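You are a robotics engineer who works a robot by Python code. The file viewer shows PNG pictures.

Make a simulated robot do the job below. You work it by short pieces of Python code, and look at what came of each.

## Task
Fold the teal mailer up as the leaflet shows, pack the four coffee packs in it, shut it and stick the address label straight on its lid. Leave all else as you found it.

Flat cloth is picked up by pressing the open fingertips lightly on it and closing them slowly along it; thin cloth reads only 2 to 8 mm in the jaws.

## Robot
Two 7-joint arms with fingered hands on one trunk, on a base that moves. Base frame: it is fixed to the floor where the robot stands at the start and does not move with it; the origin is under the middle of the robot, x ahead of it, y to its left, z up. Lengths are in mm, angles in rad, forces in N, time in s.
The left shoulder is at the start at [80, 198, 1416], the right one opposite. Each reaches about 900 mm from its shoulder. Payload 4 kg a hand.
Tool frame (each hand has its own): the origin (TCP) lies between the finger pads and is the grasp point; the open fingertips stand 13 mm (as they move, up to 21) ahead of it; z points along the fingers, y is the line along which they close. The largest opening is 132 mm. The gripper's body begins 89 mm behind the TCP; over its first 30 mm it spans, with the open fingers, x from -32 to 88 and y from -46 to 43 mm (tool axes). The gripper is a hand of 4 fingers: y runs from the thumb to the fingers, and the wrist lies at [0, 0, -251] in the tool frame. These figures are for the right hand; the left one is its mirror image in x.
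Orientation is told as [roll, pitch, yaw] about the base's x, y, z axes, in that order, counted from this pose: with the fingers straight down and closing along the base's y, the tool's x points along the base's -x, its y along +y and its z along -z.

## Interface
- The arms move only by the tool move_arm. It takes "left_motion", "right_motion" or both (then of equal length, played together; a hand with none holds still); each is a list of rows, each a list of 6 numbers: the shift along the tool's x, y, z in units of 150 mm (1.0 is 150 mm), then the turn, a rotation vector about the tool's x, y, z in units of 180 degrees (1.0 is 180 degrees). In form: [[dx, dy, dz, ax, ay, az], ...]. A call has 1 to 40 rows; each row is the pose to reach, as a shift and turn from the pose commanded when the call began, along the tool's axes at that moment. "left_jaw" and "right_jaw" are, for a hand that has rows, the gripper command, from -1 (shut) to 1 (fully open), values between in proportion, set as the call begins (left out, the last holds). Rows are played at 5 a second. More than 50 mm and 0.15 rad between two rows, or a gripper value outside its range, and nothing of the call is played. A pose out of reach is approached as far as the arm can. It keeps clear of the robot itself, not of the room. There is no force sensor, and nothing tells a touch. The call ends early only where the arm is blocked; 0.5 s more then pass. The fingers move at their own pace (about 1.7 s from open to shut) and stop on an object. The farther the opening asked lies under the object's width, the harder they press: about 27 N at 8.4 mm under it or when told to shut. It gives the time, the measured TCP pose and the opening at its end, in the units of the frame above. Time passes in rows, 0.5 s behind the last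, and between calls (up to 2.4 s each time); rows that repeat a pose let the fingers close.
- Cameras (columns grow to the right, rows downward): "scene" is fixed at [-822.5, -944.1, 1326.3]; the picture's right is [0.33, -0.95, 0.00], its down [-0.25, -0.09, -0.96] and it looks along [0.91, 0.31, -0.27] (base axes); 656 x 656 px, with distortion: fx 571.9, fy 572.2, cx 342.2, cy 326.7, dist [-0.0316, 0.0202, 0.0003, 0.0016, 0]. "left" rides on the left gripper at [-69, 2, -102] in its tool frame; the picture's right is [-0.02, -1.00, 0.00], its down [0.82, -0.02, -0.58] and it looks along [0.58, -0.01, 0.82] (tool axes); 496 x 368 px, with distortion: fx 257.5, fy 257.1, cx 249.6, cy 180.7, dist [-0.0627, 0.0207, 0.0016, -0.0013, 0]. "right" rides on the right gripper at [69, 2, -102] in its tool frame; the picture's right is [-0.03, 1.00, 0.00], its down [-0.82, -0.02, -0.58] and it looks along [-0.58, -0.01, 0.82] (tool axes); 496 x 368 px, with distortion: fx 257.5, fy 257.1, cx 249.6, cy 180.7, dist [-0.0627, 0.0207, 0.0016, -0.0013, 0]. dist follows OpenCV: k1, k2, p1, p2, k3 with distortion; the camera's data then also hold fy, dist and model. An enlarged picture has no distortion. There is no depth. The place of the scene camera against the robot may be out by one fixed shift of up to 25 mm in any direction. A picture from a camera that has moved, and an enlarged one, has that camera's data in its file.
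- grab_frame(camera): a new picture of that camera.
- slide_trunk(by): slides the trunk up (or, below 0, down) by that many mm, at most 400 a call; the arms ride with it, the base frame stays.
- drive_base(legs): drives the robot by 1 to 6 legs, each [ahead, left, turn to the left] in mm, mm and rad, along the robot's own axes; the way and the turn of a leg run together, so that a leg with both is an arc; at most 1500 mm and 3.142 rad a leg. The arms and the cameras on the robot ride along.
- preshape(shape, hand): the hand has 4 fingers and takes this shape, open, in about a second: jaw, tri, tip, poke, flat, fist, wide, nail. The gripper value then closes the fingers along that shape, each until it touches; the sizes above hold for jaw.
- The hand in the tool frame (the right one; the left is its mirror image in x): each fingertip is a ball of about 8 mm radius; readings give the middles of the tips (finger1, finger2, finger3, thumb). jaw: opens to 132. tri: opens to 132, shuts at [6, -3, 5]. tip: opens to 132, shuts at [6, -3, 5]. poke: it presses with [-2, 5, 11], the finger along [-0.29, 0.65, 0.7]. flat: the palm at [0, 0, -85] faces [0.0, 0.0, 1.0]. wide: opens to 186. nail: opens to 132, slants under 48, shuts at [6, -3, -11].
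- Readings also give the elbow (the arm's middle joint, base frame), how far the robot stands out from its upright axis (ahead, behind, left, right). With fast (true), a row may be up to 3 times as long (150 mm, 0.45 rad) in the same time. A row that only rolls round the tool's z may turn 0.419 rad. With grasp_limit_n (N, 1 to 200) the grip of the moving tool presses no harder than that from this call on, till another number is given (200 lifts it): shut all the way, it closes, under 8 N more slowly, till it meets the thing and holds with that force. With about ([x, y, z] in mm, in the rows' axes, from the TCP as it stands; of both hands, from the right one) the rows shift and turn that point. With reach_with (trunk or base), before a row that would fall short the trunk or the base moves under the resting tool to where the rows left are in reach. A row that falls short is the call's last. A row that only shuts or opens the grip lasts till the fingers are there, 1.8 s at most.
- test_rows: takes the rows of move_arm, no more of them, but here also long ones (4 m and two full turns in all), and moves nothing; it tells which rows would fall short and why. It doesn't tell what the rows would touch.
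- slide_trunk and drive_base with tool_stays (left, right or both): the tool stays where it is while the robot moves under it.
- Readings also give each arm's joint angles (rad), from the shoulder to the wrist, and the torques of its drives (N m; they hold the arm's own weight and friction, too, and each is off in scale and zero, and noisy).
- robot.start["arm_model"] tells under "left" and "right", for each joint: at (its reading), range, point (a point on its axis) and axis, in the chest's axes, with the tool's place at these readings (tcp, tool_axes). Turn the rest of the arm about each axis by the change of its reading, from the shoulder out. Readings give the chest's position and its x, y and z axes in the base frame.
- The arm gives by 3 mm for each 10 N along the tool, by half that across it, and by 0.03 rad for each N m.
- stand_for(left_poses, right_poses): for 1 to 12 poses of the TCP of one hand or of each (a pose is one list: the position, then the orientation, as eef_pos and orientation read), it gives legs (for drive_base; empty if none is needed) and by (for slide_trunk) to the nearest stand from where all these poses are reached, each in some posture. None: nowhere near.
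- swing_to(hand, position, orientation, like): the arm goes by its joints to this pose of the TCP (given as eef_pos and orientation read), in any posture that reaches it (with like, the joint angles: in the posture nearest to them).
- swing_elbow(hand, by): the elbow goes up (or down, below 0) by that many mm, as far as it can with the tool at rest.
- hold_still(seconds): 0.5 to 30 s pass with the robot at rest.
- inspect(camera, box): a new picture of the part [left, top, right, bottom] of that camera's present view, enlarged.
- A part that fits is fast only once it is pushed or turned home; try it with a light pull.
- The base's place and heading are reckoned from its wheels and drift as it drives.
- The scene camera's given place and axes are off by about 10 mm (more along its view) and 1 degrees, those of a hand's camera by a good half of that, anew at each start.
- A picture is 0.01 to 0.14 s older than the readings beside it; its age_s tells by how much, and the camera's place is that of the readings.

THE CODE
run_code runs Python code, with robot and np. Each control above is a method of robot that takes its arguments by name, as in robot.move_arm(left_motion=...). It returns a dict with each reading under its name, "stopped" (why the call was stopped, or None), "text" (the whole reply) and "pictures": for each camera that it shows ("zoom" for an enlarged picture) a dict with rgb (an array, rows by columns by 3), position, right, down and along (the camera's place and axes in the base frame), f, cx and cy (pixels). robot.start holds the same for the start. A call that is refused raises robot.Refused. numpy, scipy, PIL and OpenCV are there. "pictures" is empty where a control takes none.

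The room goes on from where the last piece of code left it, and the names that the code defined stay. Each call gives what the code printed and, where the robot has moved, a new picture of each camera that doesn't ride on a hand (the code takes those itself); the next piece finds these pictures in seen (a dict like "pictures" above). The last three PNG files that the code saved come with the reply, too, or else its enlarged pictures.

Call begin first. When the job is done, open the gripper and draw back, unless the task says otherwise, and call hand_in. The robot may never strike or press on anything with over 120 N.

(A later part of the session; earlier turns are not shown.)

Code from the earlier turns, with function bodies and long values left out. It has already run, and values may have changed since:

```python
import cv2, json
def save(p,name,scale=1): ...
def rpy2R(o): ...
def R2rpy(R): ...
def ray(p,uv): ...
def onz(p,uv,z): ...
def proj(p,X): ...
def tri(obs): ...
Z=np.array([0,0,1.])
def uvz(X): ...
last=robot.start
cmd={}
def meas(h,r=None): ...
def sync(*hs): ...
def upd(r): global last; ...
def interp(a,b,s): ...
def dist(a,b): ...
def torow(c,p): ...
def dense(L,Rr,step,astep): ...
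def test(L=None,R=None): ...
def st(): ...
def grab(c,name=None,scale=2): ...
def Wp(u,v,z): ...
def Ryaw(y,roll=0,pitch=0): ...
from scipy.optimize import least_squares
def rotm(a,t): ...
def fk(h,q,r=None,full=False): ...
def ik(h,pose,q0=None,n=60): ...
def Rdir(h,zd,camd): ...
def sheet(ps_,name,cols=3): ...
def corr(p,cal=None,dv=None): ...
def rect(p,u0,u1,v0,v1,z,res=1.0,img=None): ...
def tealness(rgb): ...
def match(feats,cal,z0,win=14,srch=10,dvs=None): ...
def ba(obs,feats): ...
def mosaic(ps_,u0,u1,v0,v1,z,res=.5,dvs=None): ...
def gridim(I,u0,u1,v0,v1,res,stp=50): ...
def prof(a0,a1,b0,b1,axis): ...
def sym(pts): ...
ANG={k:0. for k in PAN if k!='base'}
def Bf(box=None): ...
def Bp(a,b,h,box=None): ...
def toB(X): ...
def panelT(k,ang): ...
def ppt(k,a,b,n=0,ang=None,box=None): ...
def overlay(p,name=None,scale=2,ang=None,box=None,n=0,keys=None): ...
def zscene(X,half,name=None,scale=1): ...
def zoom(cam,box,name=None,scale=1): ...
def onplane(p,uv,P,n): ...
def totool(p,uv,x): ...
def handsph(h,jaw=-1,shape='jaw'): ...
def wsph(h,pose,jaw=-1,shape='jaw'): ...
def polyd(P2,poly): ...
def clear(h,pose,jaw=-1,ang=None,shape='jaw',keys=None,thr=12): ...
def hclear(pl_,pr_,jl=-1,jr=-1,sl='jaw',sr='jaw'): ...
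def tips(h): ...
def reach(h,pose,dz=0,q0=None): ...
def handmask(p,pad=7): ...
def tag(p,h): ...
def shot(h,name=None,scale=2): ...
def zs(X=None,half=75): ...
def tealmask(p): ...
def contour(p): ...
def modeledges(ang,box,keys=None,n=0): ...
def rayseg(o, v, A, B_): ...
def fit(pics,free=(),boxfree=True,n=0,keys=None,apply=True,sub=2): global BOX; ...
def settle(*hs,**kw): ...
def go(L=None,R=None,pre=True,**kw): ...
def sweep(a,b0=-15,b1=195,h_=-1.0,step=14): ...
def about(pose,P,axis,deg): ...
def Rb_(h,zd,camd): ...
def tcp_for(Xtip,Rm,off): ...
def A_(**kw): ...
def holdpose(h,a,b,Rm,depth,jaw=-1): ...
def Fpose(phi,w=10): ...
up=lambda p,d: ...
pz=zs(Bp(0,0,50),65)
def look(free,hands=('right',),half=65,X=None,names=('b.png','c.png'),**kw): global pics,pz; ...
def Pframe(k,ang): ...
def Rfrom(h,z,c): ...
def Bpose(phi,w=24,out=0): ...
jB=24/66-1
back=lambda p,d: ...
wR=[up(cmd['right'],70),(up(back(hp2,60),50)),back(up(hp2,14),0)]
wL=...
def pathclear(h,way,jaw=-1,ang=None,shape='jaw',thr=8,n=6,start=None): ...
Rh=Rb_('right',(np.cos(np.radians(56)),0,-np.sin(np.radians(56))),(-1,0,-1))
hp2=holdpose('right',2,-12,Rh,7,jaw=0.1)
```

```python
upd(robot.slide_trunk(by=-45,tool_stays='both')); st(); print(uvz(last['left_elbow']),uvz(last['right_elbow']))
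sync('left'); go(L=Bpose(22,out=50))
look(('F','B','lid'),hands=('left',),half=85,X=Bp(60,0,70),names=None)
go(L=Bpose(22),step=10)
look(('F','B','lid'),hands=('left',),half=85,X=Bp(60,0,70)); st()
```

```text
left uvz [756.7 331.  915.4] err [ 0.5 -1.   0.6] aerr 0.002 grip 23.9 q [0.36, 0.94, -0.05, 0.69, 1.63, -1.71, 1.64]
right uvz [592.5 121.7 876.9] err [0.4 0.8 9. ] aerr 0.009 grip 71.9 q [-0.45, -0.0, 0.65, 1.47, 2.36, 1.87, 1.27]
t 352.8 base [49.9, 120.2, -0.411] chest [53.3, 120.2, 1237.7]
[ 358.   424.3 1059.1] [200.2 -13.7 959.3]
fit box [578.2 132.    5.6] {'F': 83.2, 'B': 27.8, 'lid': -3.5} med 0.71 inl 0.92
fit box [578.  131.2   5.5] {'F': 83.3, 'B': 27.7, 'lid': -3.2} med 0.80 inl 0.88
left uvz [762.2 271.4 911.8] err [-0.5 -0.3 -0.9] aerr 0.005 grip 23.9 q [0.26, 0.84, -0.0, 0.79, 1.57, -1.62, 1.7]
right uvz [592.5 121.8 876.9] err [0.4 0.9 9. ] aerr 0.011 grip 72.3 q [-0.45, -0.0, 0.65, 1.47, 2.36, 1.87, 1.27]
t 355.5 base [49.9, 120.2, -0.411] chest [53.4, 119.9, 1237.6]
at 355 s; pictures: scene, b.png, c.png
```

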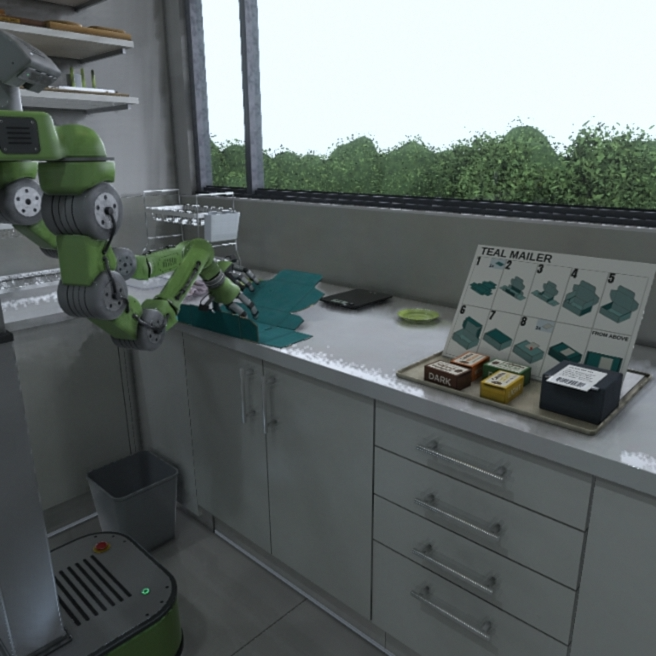

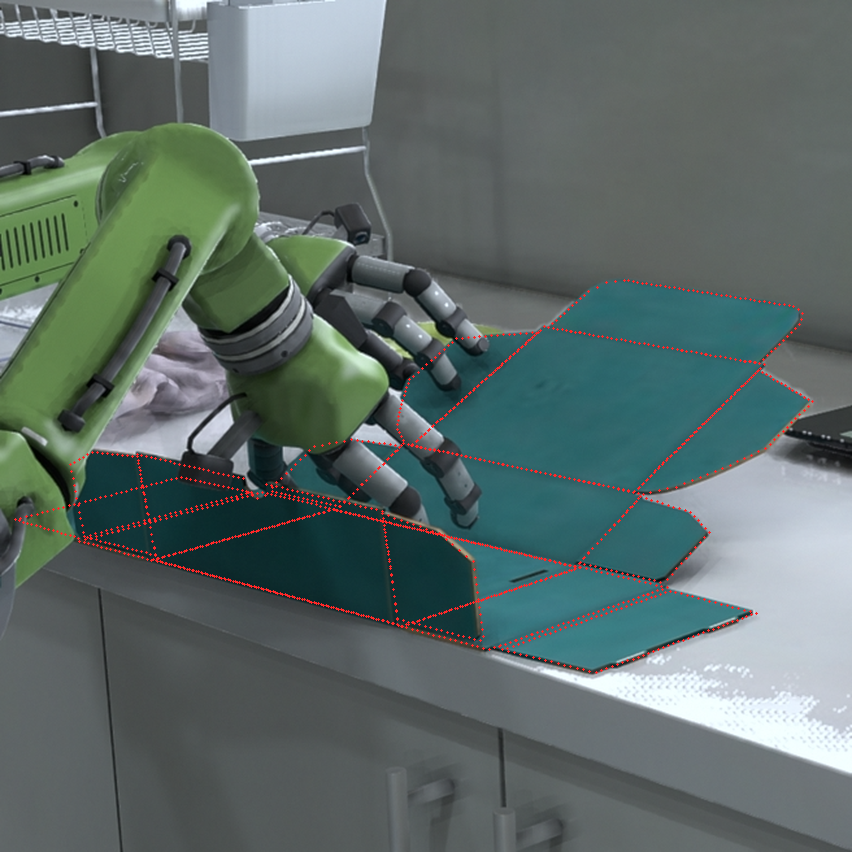

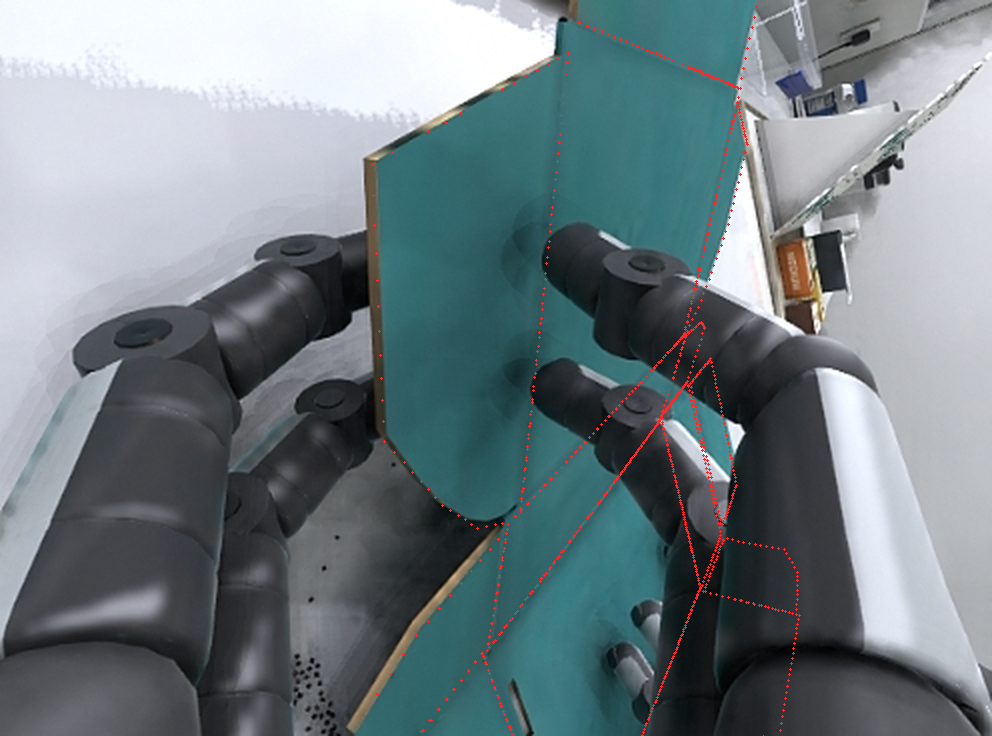

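```python
go(L=[Bpose(p) for p in range(26,71,4)],step=8)
ANG['B']=66; ANG['lid']=5; look(('F','B','lid'),hands=('left',),half=85,X=Bp(40,0,110),names=('a.png','c.png'))
go(L=[Bpose(p) for p in range(72,101,4)],step=8)
ANG['B']=98; look(('F','B','lid'),hands=('left',),half=85,X=Bp(40,0,110)); st()
```

```text
fit box [577.7 132.1   5.1] {'F': 83.2, 'B': 70.0, 'lid': 2.1} med 0.55 inl 0.93
fit box [575.3 131.1   5.3] {'F': 88.7, 'B': 97.8, 'lid': 3.2} med 0.69 inl 0.85
left uvz [615.5 225.1 926.2] err [-0.9 -0.4 -1.7] aerr 0.006 grip 23.6 q [0.29, 0.44, 0.08, 1.27, 2.02, -2.04, 0.7]
right uvz [592.3 121.7 877. ] err [0.2 0.8 9.1] aerr 0.011 grip 72.8 q [-0.46, 0.0, 0.65, 1.46, 2.36, 1.87, 1.27]
t 363.4 base [49.9, 120.2, -0.413] chest [52.9, 120.1, 1237.7]
at 363 s; pictures: scene, a.png, b.png, c.png
```

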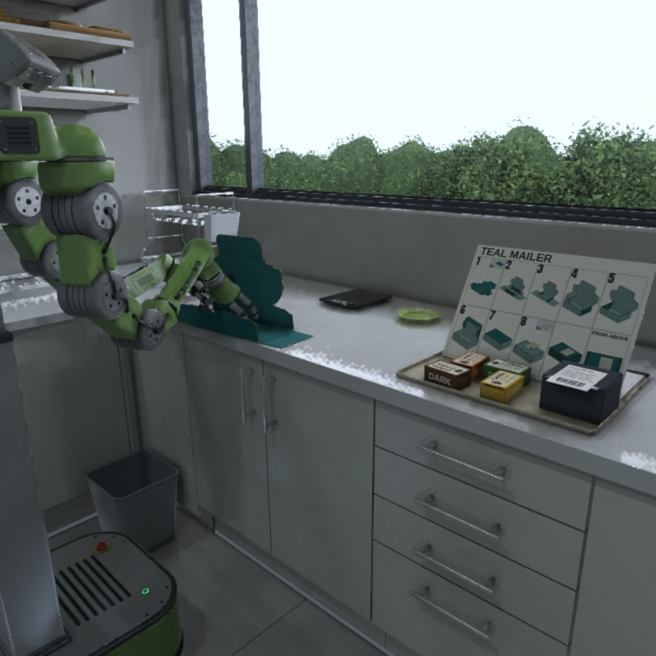

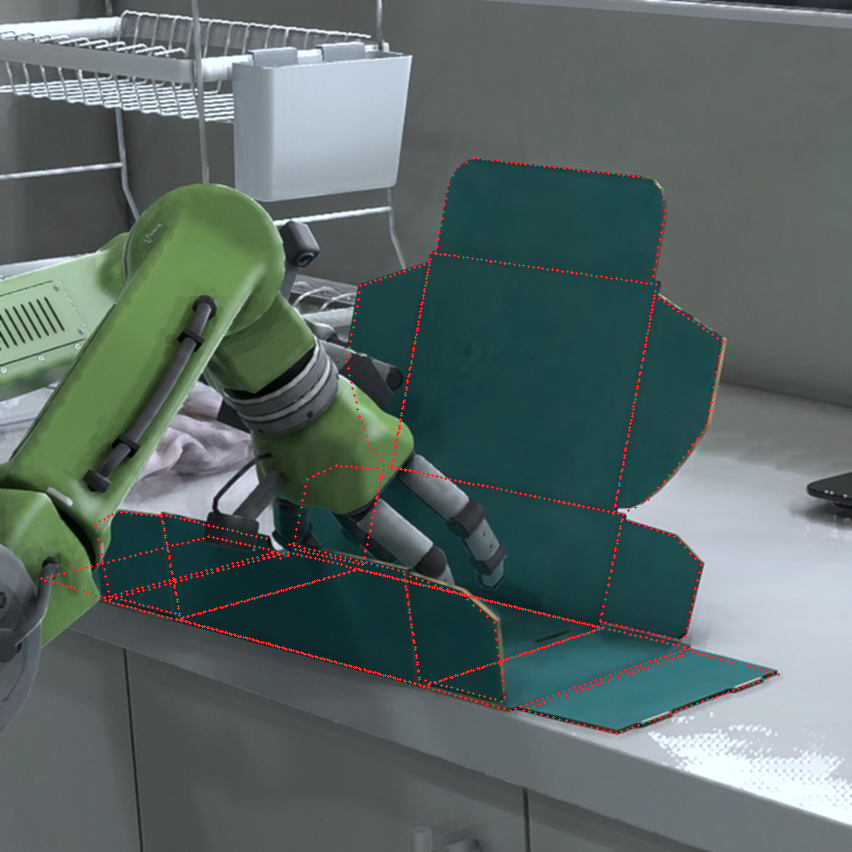

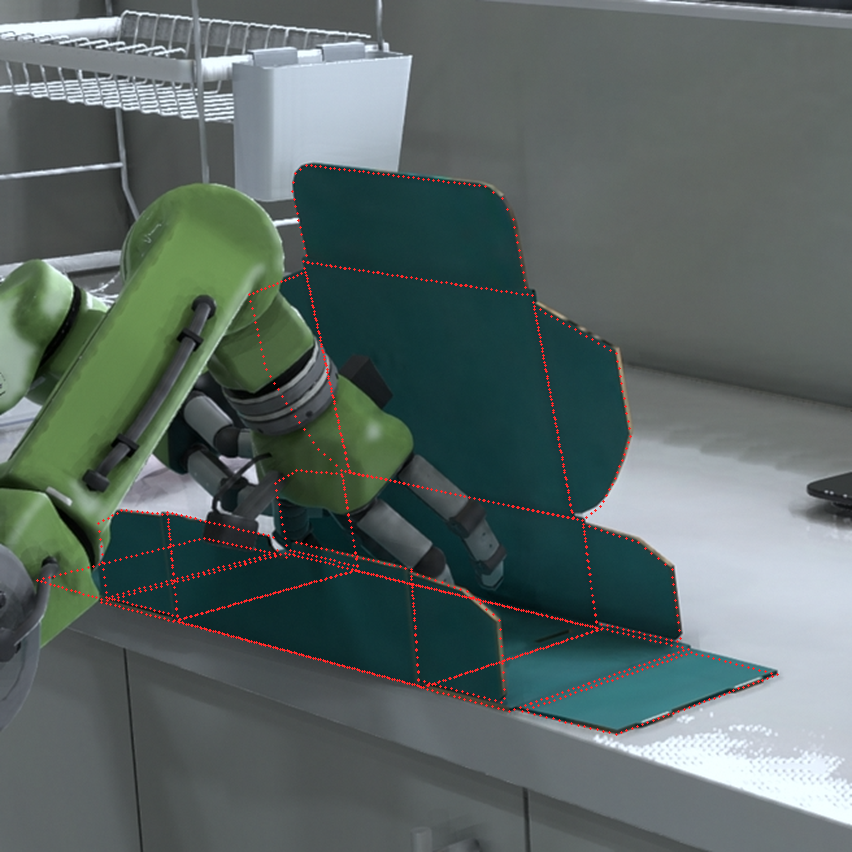

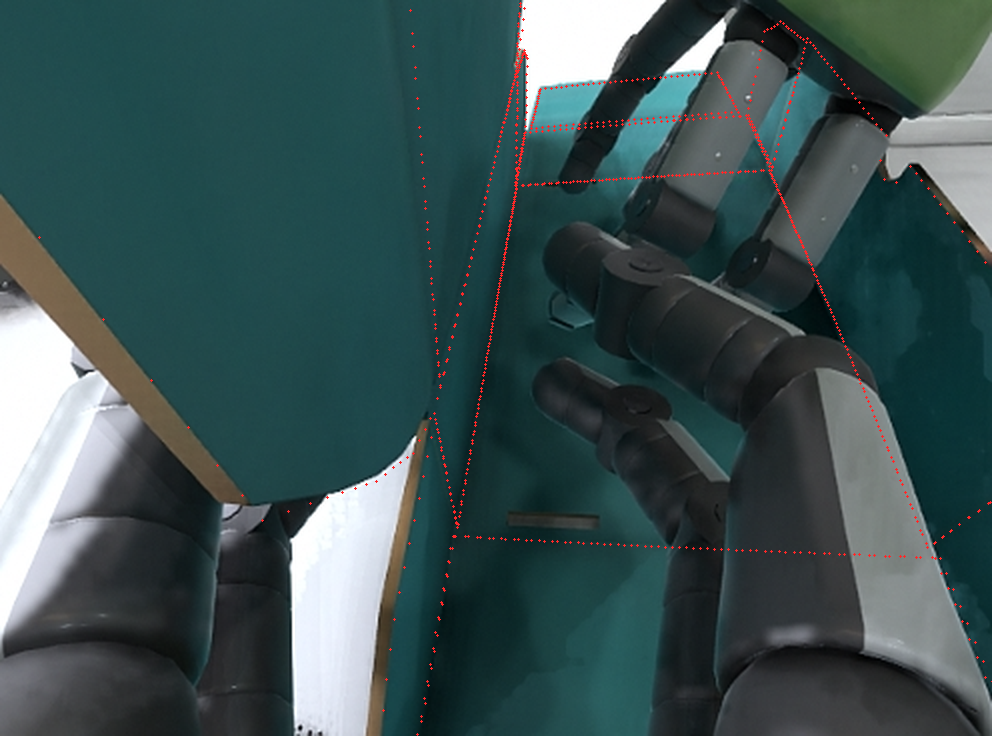

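```python
_hs=handsph
def handsph(h,jaw=-1,shape='jaw'):
    S=_hs(h,jaw,shape); mx=1 if h=='right' else -1
    return np.vstack([S,[[-38*mx,0,-105,13],[-38*mx,0,-130,13]]])
go(L=[Bpose(p) for p in range(103,116,3)],step=8)
ANG['B']=113; ANG['lid']=0; look(('B','lid'),hands=('left',),half=85,X=Bp(40,0,110),names=('a.png','c.png'))
```

```text
fit box [574.8 132.1   5.7] {'B': 114.6, 'lid': 2.9} med 0.80 inl 0.70
at 365 s; pictures: scene, a.png, c.png
```

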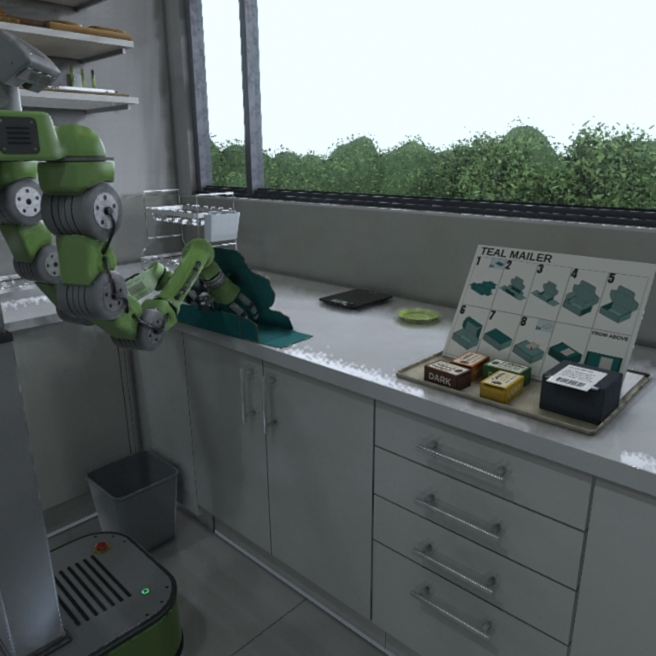

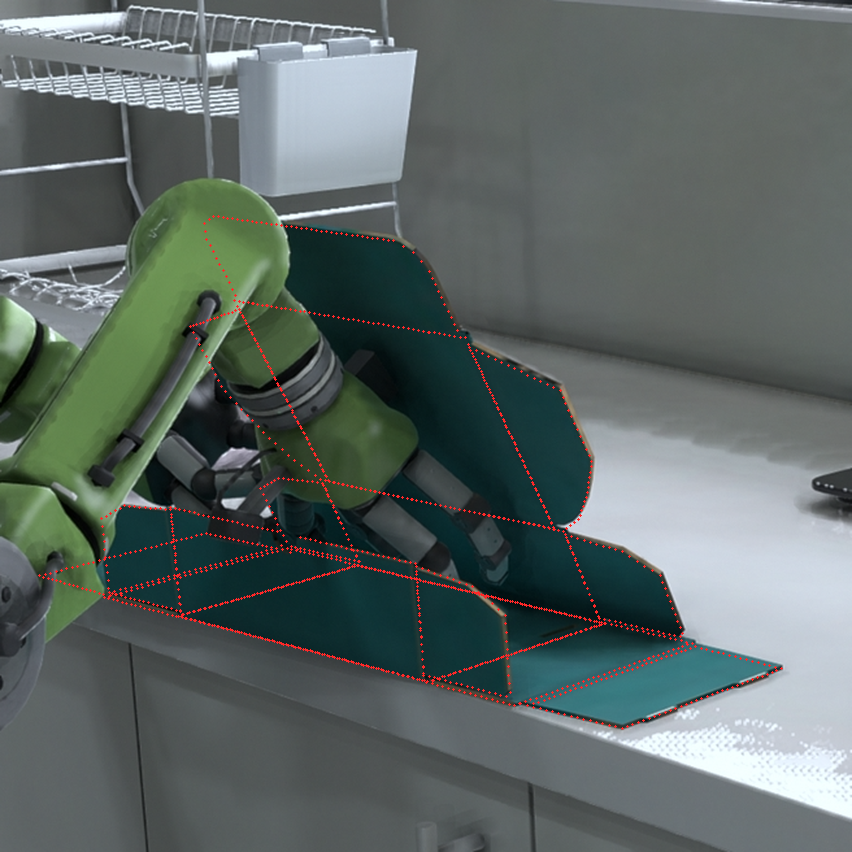

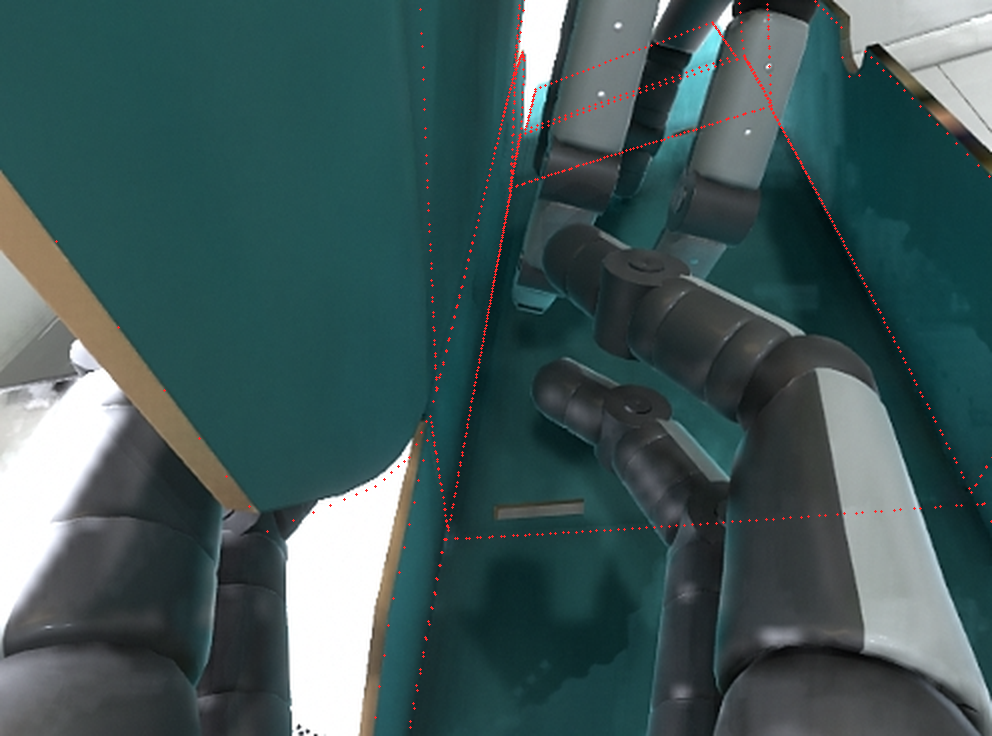

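```python
upd(robot.hold_still(seconds=14))
go(L=[Bpose(p) for p in range(110,83,-5)],step=10,lj=-0.3,hold=2)
ANG['B']=88; ANG['lid']=0; look(('F','B','lid'),hands=('left',),half=85,X=Bp(40,0,110))
```

```text
fit box [575.4 141.2   5.3] {'F': 103.8, 'B': 80.9, 'lid': 12.9} med 1.06 inl 0.63
at 381 s; pictures: scene, b.png, c.png
```

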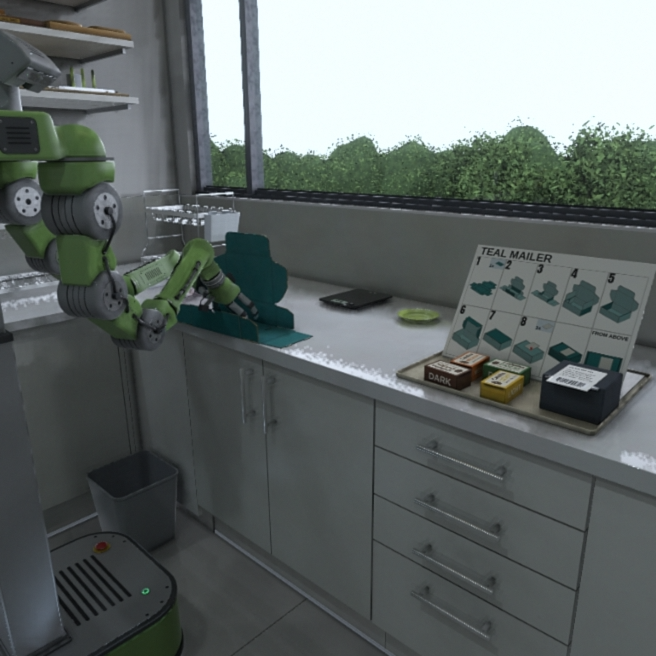

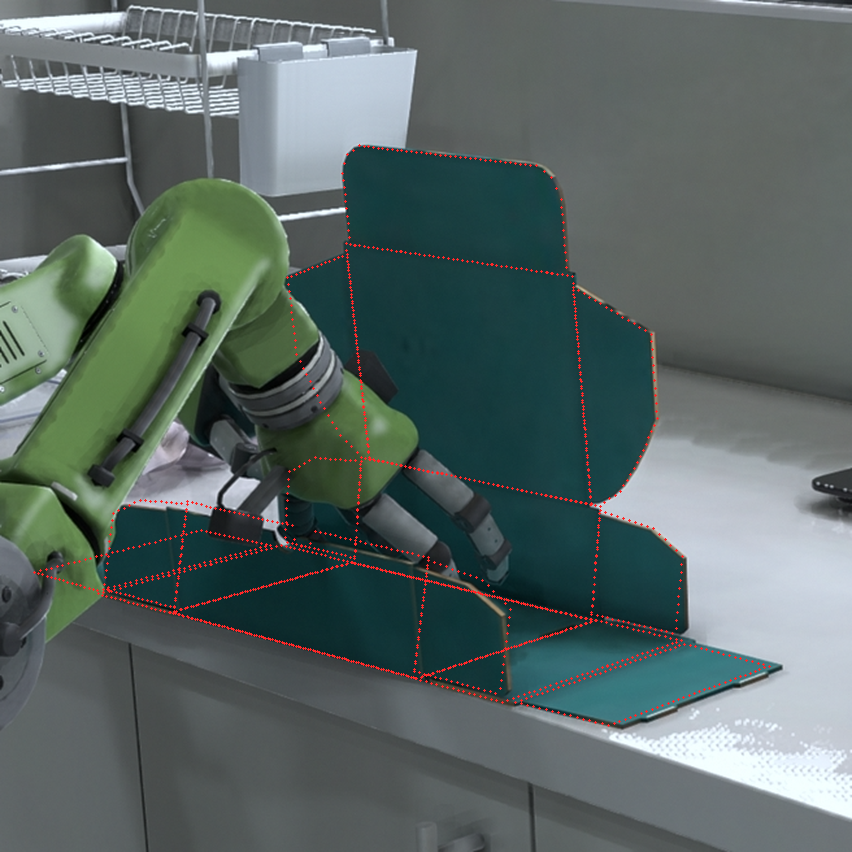

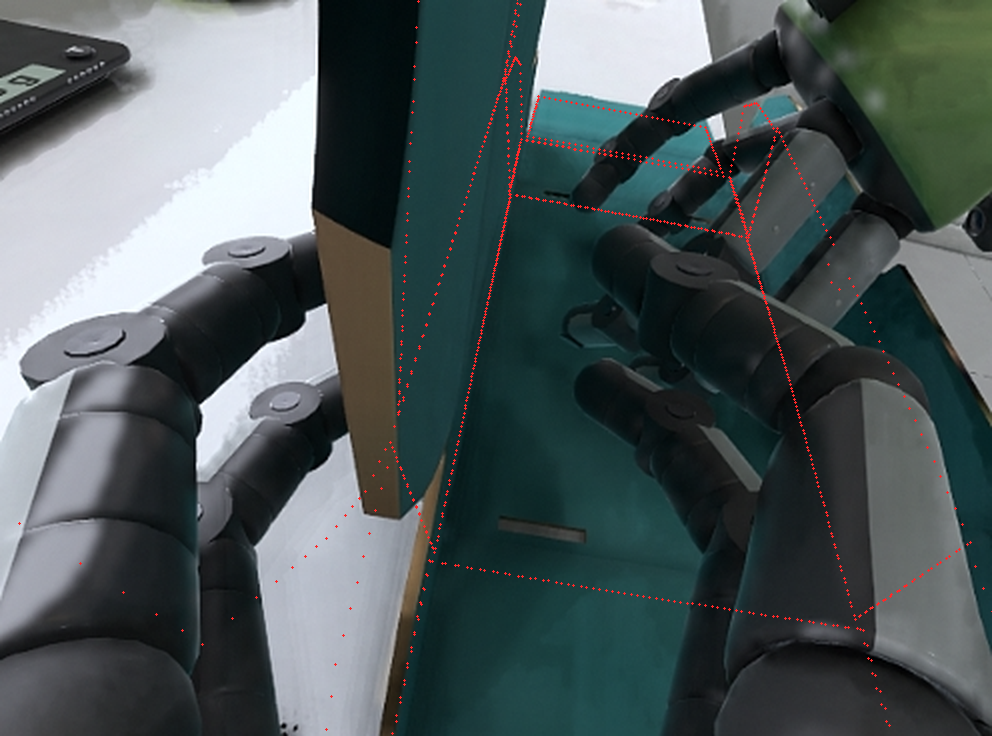

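```python
BOX=np.array([575.5,132,5.5]); ANG.update(F=87,B=89,lid=0)
p=cmd['left']; go(L=[(p[0]+Bf()[1][:,1]*110+Z*15,p[1])],step=20)
go(R=[up(hp2,12),up(back(hp2,60),50)],step=20); sync()
go(L=[(Bp(-30,230,130),Rb_('left',(0,-.6,-1),(-1,-1,0))),(Bp(-20,215,120),Rb_('left',(0,-.15,-1),(-.3,1,0)))][:1],lj=1,R=[(Bp(-90,-120,130),Rb_('right',(0.25,0,-1),(-1,-.5,0)))],rj=1)
look(('F','B','lid'),hands=('left','right'),half=85,X=Bp(40,0,110)); st()
```

```text
fit box [576.9 131.5   5.5] {'F': 83.0, 'B': 93.0, 'lid': -0.7} med 0.66 inl 0.95
left uvz [524.4 359.3 983. ] err [0.8 1.2 1.8] aerr 0.004 grip 130.6 q [0.38, -0.06, 1.48, 0.57, 1.91, -2.88, 0.46]
right uvz [495.9   4.4 979.6] err [-1.5  0.5 -1.6] aerr 0.002 grip 131.6 q [-0.2, -0.36, 1.4, 1.23, 1.93, 2.74, -0.01]
t 387.5 base [49.9, 120.2, -0.411] chest [53.8, 119.0, 1265.9]
at 387 s; pictures: scene, b.png, c.png
```

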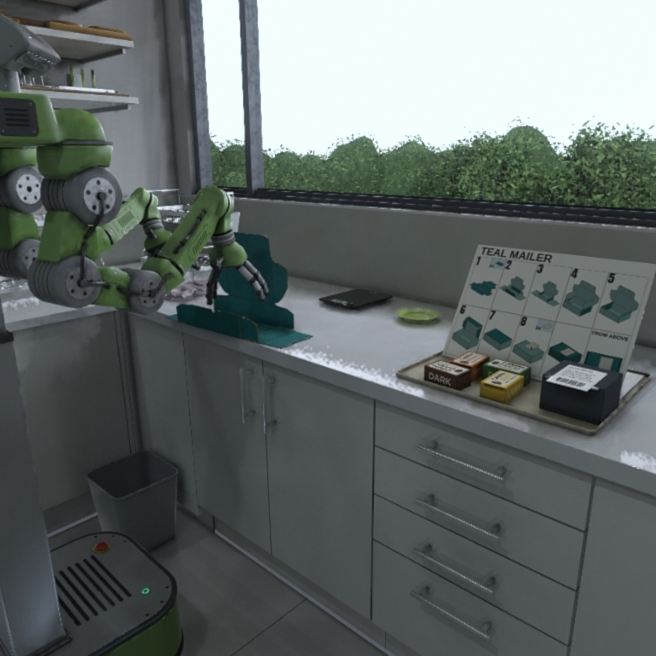

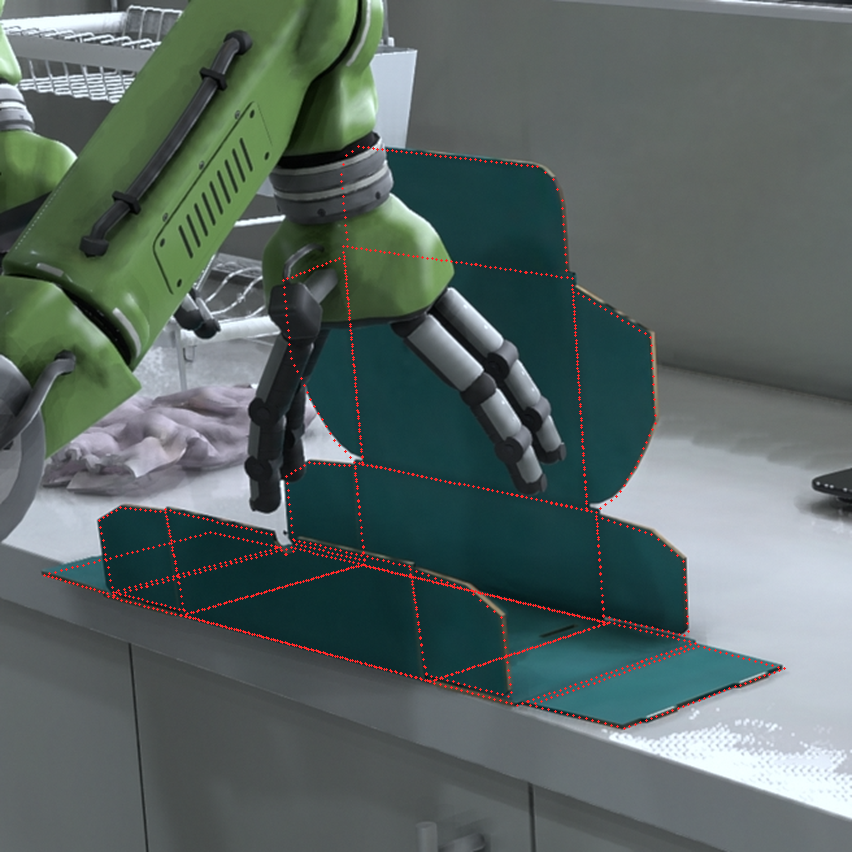

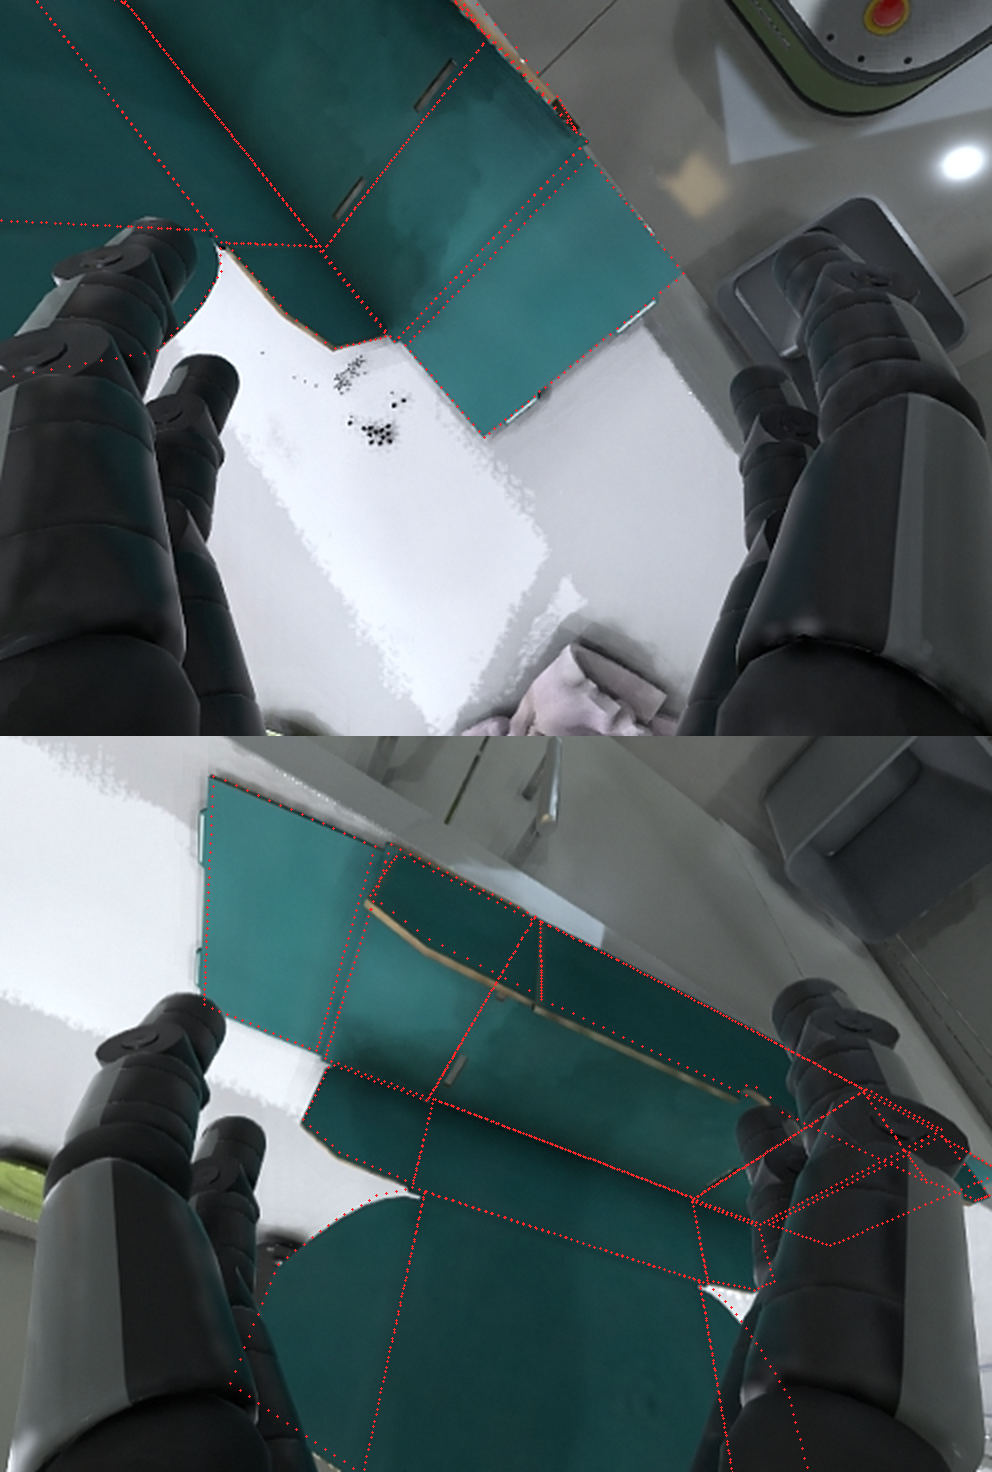

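```python
def brownpts(p):
    a=np.asarray(p['rgb']).astype(np.float32); r,g,b=a[...,0],a[...,1],a[...,2]
    m=((r>g+4)&(g>b+6)&(r>b*1.25)&(r>45)).astype(np.uint8); m[handmask(p)>0]=0
    m&=cv2.dilate(tealmask(p),np.ones((9,9),np.uint8))
    y,x=np.nonzero(m); return np.c_[x,y].astype(float)
def fit(pics,free=(),boxfree=True,n=0,keys=None,apply=True,sub=3,prior=0.05):
    global BOX
    D=[];E=[]
    for p in pics:
        q=corr(p); w=max(120,np.linalg.norm(q['position']-Bp(0,0,30)))*(0.7 if p['hand']=='scene' else 1)
        P=contour(p)[::sub]
        if len(P): D.append((*ray(q,P),w))
        P=brownpts(p)
        if len(P): P=P[::max(1,len(P)//250)]; E.append((*ray(q,P),w))
    def un(x):
        ang=dict(ANG); ang.update(zip(free,x[3:])); return ang,(x[:3] if boxfree else BOX)
    x0=np.r_[BOX,[ANG[k] for k in free]]; x=x0.copy()
    def res(x):
        A,B_=modeledges(*un(x),keys,n); return np.concatenate([rayseg(o,v,A,B_)*w for o,v,w in D+E]+[(x-x0)*prior])
    for fs in (5,2.5,1.5):
        s=least_squares(res,x,loss='cauchy',f_scale=fs,max_nfev=20); x=s.x
    ang,box=un(x); print('fit box',np.round(box,1),{k:round(float(ang[k]),1) for k in free},'med %.2f'%np.median(s.fun[:-len(x)]),'inl %.2f'%np.mean(s.fun[:-len(x)]<2))
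    if apply: BOX=np.array(box); ANG.update(ang)
fit([pz]+pics,free=('F','B','lid'))
RLv=Rb_('left',(0,0,-1),(-1,0,0)); hp=holdpose('left',-12,20,RLv,6,jaw=0.3)
RP=Rb_('right',(1,0.5,-1.1),(-1,-1,0.3))
def touchpose(h,Rm,X,dirn,jaw=-1,shape='jaw',zmin=-20):
    """TCP such that the hand's front spheres just touch plane through X, pushing along dirn; extreme sphere placed at X"""
    S=handsph(h,jaw,shape); S=S[S[:,2]>zmin]; C=S[:,:3]@Rm.T; dirn=np.array(dirn)/np.linalg.norm(dirn); e=C@dirn+S[:,3]; m=e>e.max()-0.5
    return (X-C[m].mean(0)-dirn*S[m,3].mean(),Rm)
def Bback(phi):
    ang=A_(B=phi,lid=-(93-phi)*0.2); return touchpose('right',RP,ppt('lid',165,-62,1.5,ang),-Pframe('lid',ang)[:,2])
for phi in (100,80,64): print(hclear(hp,Bback(phi),.3,-1),clear('right',Bback(phi),-1,A_(B=phi,lid=-(93-phi)*0.2)))
print(clear('left',hp,.3))
wL=[(Bp(-40,150,130),Rb_('left',(0,-.2,-1),(-1,-.3,0))),up(hp,100),up(hp,18)]; pathclear('left',wL,.3); print(test(L=wL)); print(test(R=[(Bp(-30,-130,120),RP),Bback(104),Bback(64)]))
```

```text
fit box [576.8 131.5   5.8] {'F': 86.2, 'B': 91.0, 'lid': 1.7} med 0.58 inl 0.96
-10.4 {'B': 8.6, 'lid': -0.1, 'dR': 10.3}
5.4 {'B': 5.8, 'lid': -0.2, 'eBR': 11.3, 'dR': 6.5}
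25.9 {'lid': -0.0}
{'base': -6.0, 'counter': -3.0}
every row is in reach
left fingertips at the last pose, as now bent (base frame): [[538.0, -142.0, 874.0], [573.0, -152.0, 874.0], [616.0, -11.0, 874.0], [580.0, 0.0, 874.0]]
right hand would fall short: row 2, 3 (row 2: joint 5 at its end (1 is at the shoulder); short by 91.0 mm and 0.0 rad; another posture of the arm reaches the last pose; with reach_with the robot looks for a place from which the rows are in reach)
right fingertips at the last pose, as now bent (base frame): [[627.0, -129.0, 908.0], [645.0, -107.0, 930.0], [719.0, -222.0, 986.0], [702.0, -245.0, 963.0]]
at 387 s; pictures: scene
```

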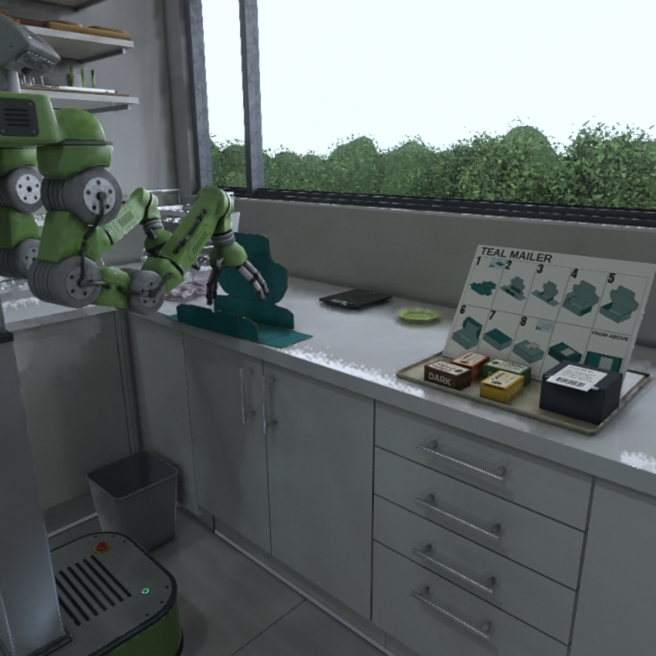

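```python
hp=holdpose('left',-12,42,RLv,6,jaw=0.1)
for zd in ((1,0.8,-1.5),(1,1.2,-1.5),(1,0.6,-1.8),(1,1.5,-1.2)):
  for cd in ((-1,-1,0.3),(0,-1,0),(-1,0,0)):
    RP=Rb_('right',zd,cd); t=test(R=[(Bp(-30,-130,120),RP),Bback(102),Bback(64)])
    print(zd,cd,[hclear(hp,Bback(p),.1,-1) for p in (102,64)],clear('right',Bback(92),-1,A_(B=92,lid=0),thr=8),t[:90].split('\n')[0])
```

```text
(1, 0.8, -1.5) (-1, -1, 0.3) [4.3, 47.2] {'lid': -0.3, 'dR': 7.8} right hand would fall short: row 2, 3 (row 2: joint 3, 5 at its end (1 is at the shoulder)
(1, 0.8, -1.5) (0, -1, 0) [-1.0, 41.7] {'B': 7.9, 'lid': -0.7} right hand would fall short: row 2, 3 (row 2: joint 5 at its end (1 is at the shoulder); s
(1, 0.8, -1.5) (-1, 0, 0) [29.5, 40.3] {'lid': -0.2, 'dR': 7.7} right hand would fall short: row 2, 3 (row 2: joint 3, 5 at its end (1 is at the shoulder)
(1, 1.2, -1.5) (-1, -1, 0.3) [9.0, 38.9] {'lid': -0.2, 'dR': 4.5} right hand would fall short: row 1, 2, 3 (row 1: joint 5 at its end (1 is at the shoulder)
(1, 1.2, -1.5) (0, -1, 0) [0.3, 48.4] {'B': 7.4, 'lid': -1.5} right hand would fall short: row 1, 2, 3 (row 1: joint 5 at its end (1 is at the shoulder)
(1, 1.2, -1.5) (-1, 0, 0) [30.3, 48.6] {'lid': -0.2, 'dR': 7.3} right hand would fall short: row 1, 2, 3 (row 1: joint 5 at its end (1 is at the shoulder)
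(1, 0.6, -1.8) (-1, -1, 0.3) [4.8, 46.3] {'lid': -0.1} every row is in reach
(1, 0.6, -1.8) (0, -1, 0) [-0.7, 36.9] {'B': 7.2, 'lid': -2.0} every row is in reach
(1, 0.6, -1.8) (-1, 0, 0) [29.6, 37.3] {'lid': -0.2, 'dR': 7.3} every row is in reach
(1, 1.5, -1.2) (-1, -1, 0.3) [10.7, 37.2] {'lid': -0.2, 'dR': 3.3} right hand would fall short: row 1, 2, 3 (row 1: joint 5 at its end (1 is at the shoulder)
(1, 1.5, -1.2) (0, -1, 0) [1.2, 54.2] {'lid': -0.8, 'dR': 7.5} right hand would fall short: row 1, 2, 3 (row 1: joint 5 at its end (1 is at the shoulder)
(1, 1.5, -1.2) (-1, 0, 0) [26.0, 53.2] {'lid': -0.3, 'dR': 7.9} right hand would fall short: row 1, 2, 3 (row 1: joint 5 at its end (1 is at the shoulder)
at 387 s; pictures: scene
```

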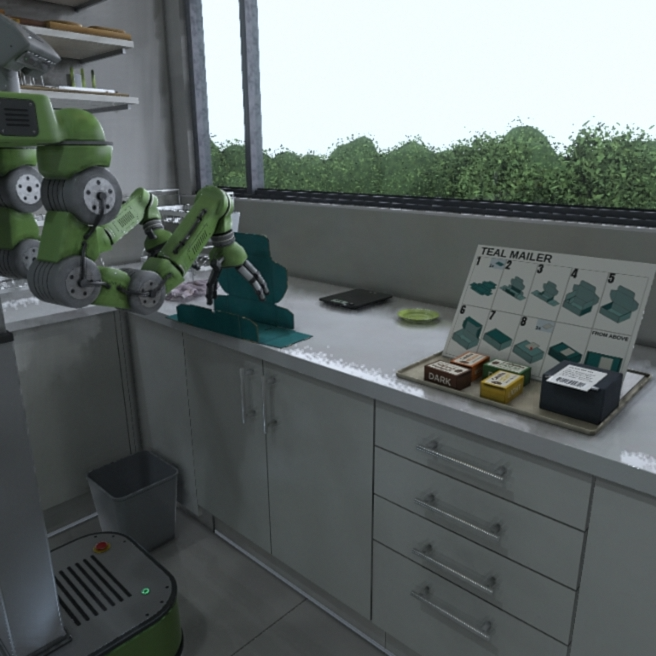

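```python
RP=Rb_('right',(1,0.6,-1.8),(-1,0,0))
go(R=(Bp(-30,-130,120),RP),rj=-1)
wL=[(Bp(-40,150,130),Rb_('left',(0,-.2,-1),(-1,-.3,0))),up(hp,100),up(hp,18)]
go(L=wL,lj=0.1); settle('left'); go(L=hp,step=5,hold=1)
go(R=Bback(102)); settle('right'); go(R=[Bback(p) for p in range(95,65,-4)]+[Bback(66)],step=8)
ANG.update(B=66,lid=-5); look(('B','lid'),hands=('left',),half=85,X=Bp(40,0,110),boxfree=False)
```

```text
fit box [576.8 131.5   5.8] {'B': 64.6, 'lid': -1.6} med 0.64 inl 0.88
at 400 s; pictures: scene, b.png, c.png
```

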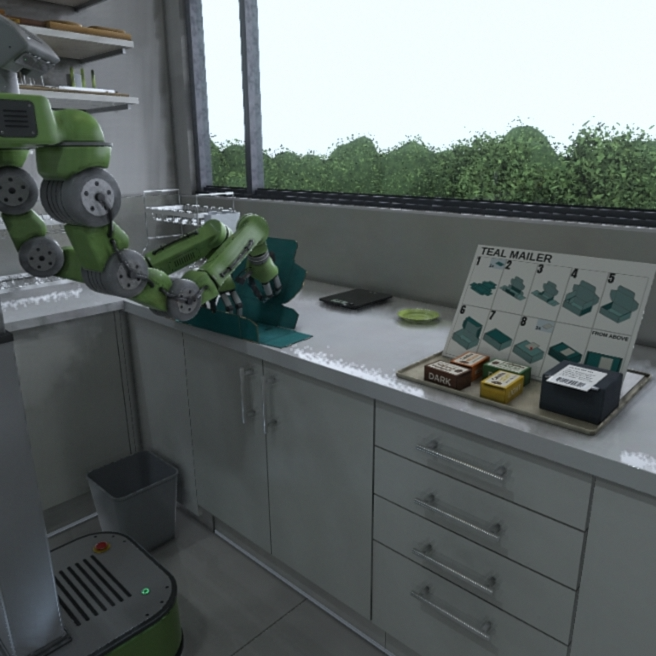

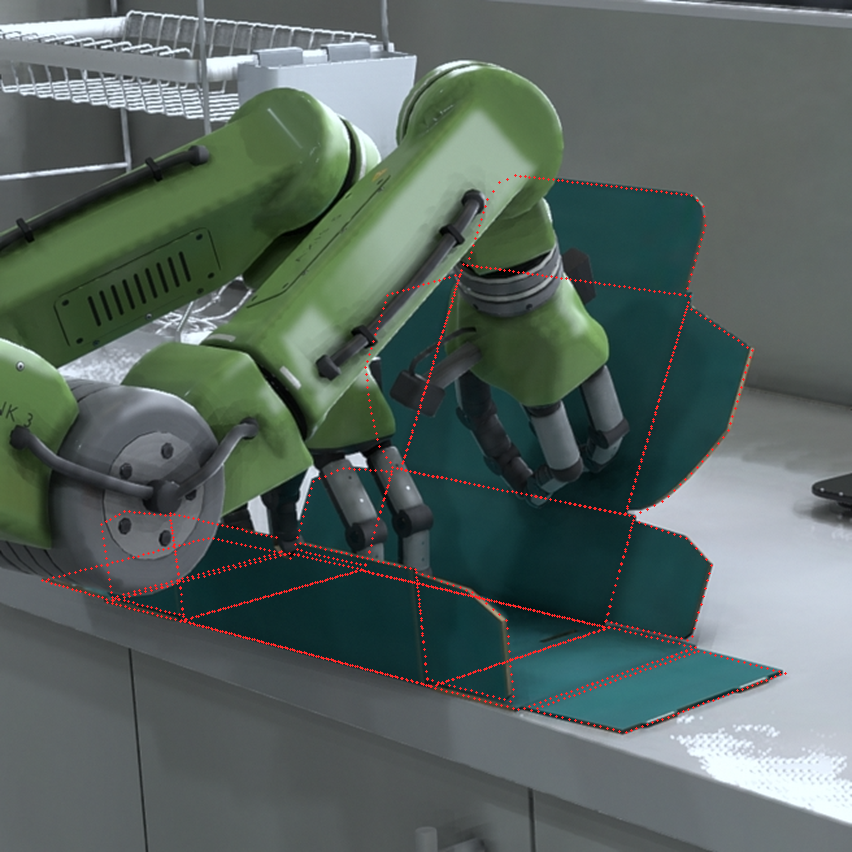

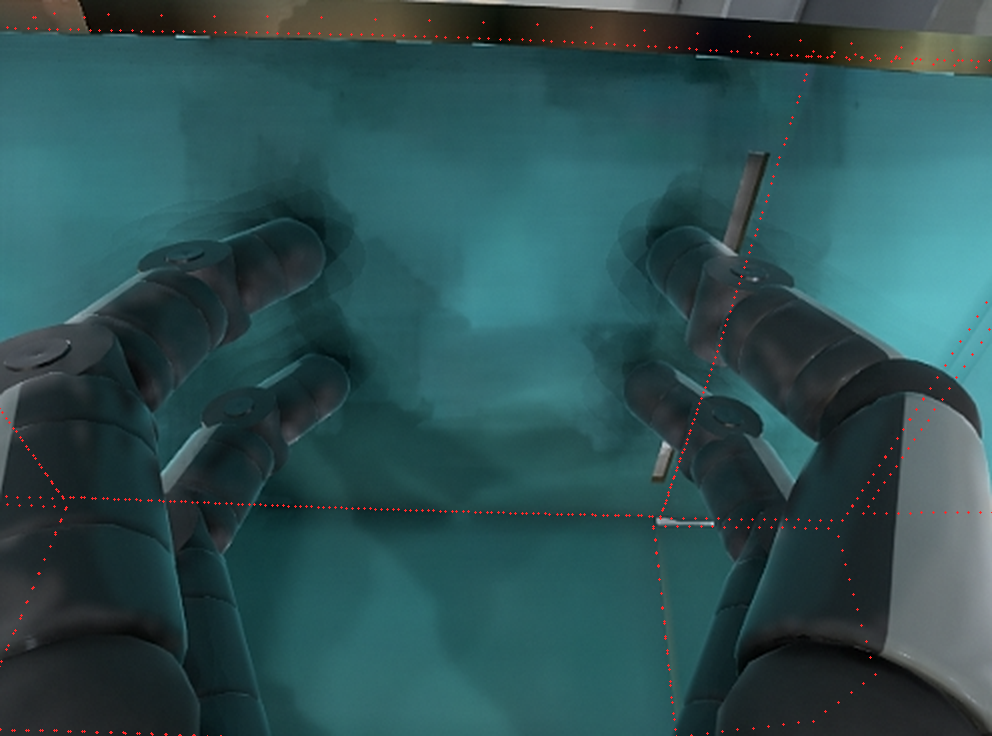

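```python
upd(robot.hold_still(seconds=10))
go(R=[Bback(p) for p in range(70,103,8)],step=12,hold=2)
ANG.update(B=87,lid=0); look(('B','lid','F'),hands=('right',),half=85,X=Bp(40,0,110),boxfree=False)
```

```text
fit box [576.8 131.5   5.8] {'B': 69.2, 'lid': -1.8, 'F': 85.1} med 0.60 inl 0.89
at 413 s; pictures: scene, b.png, c.png
```

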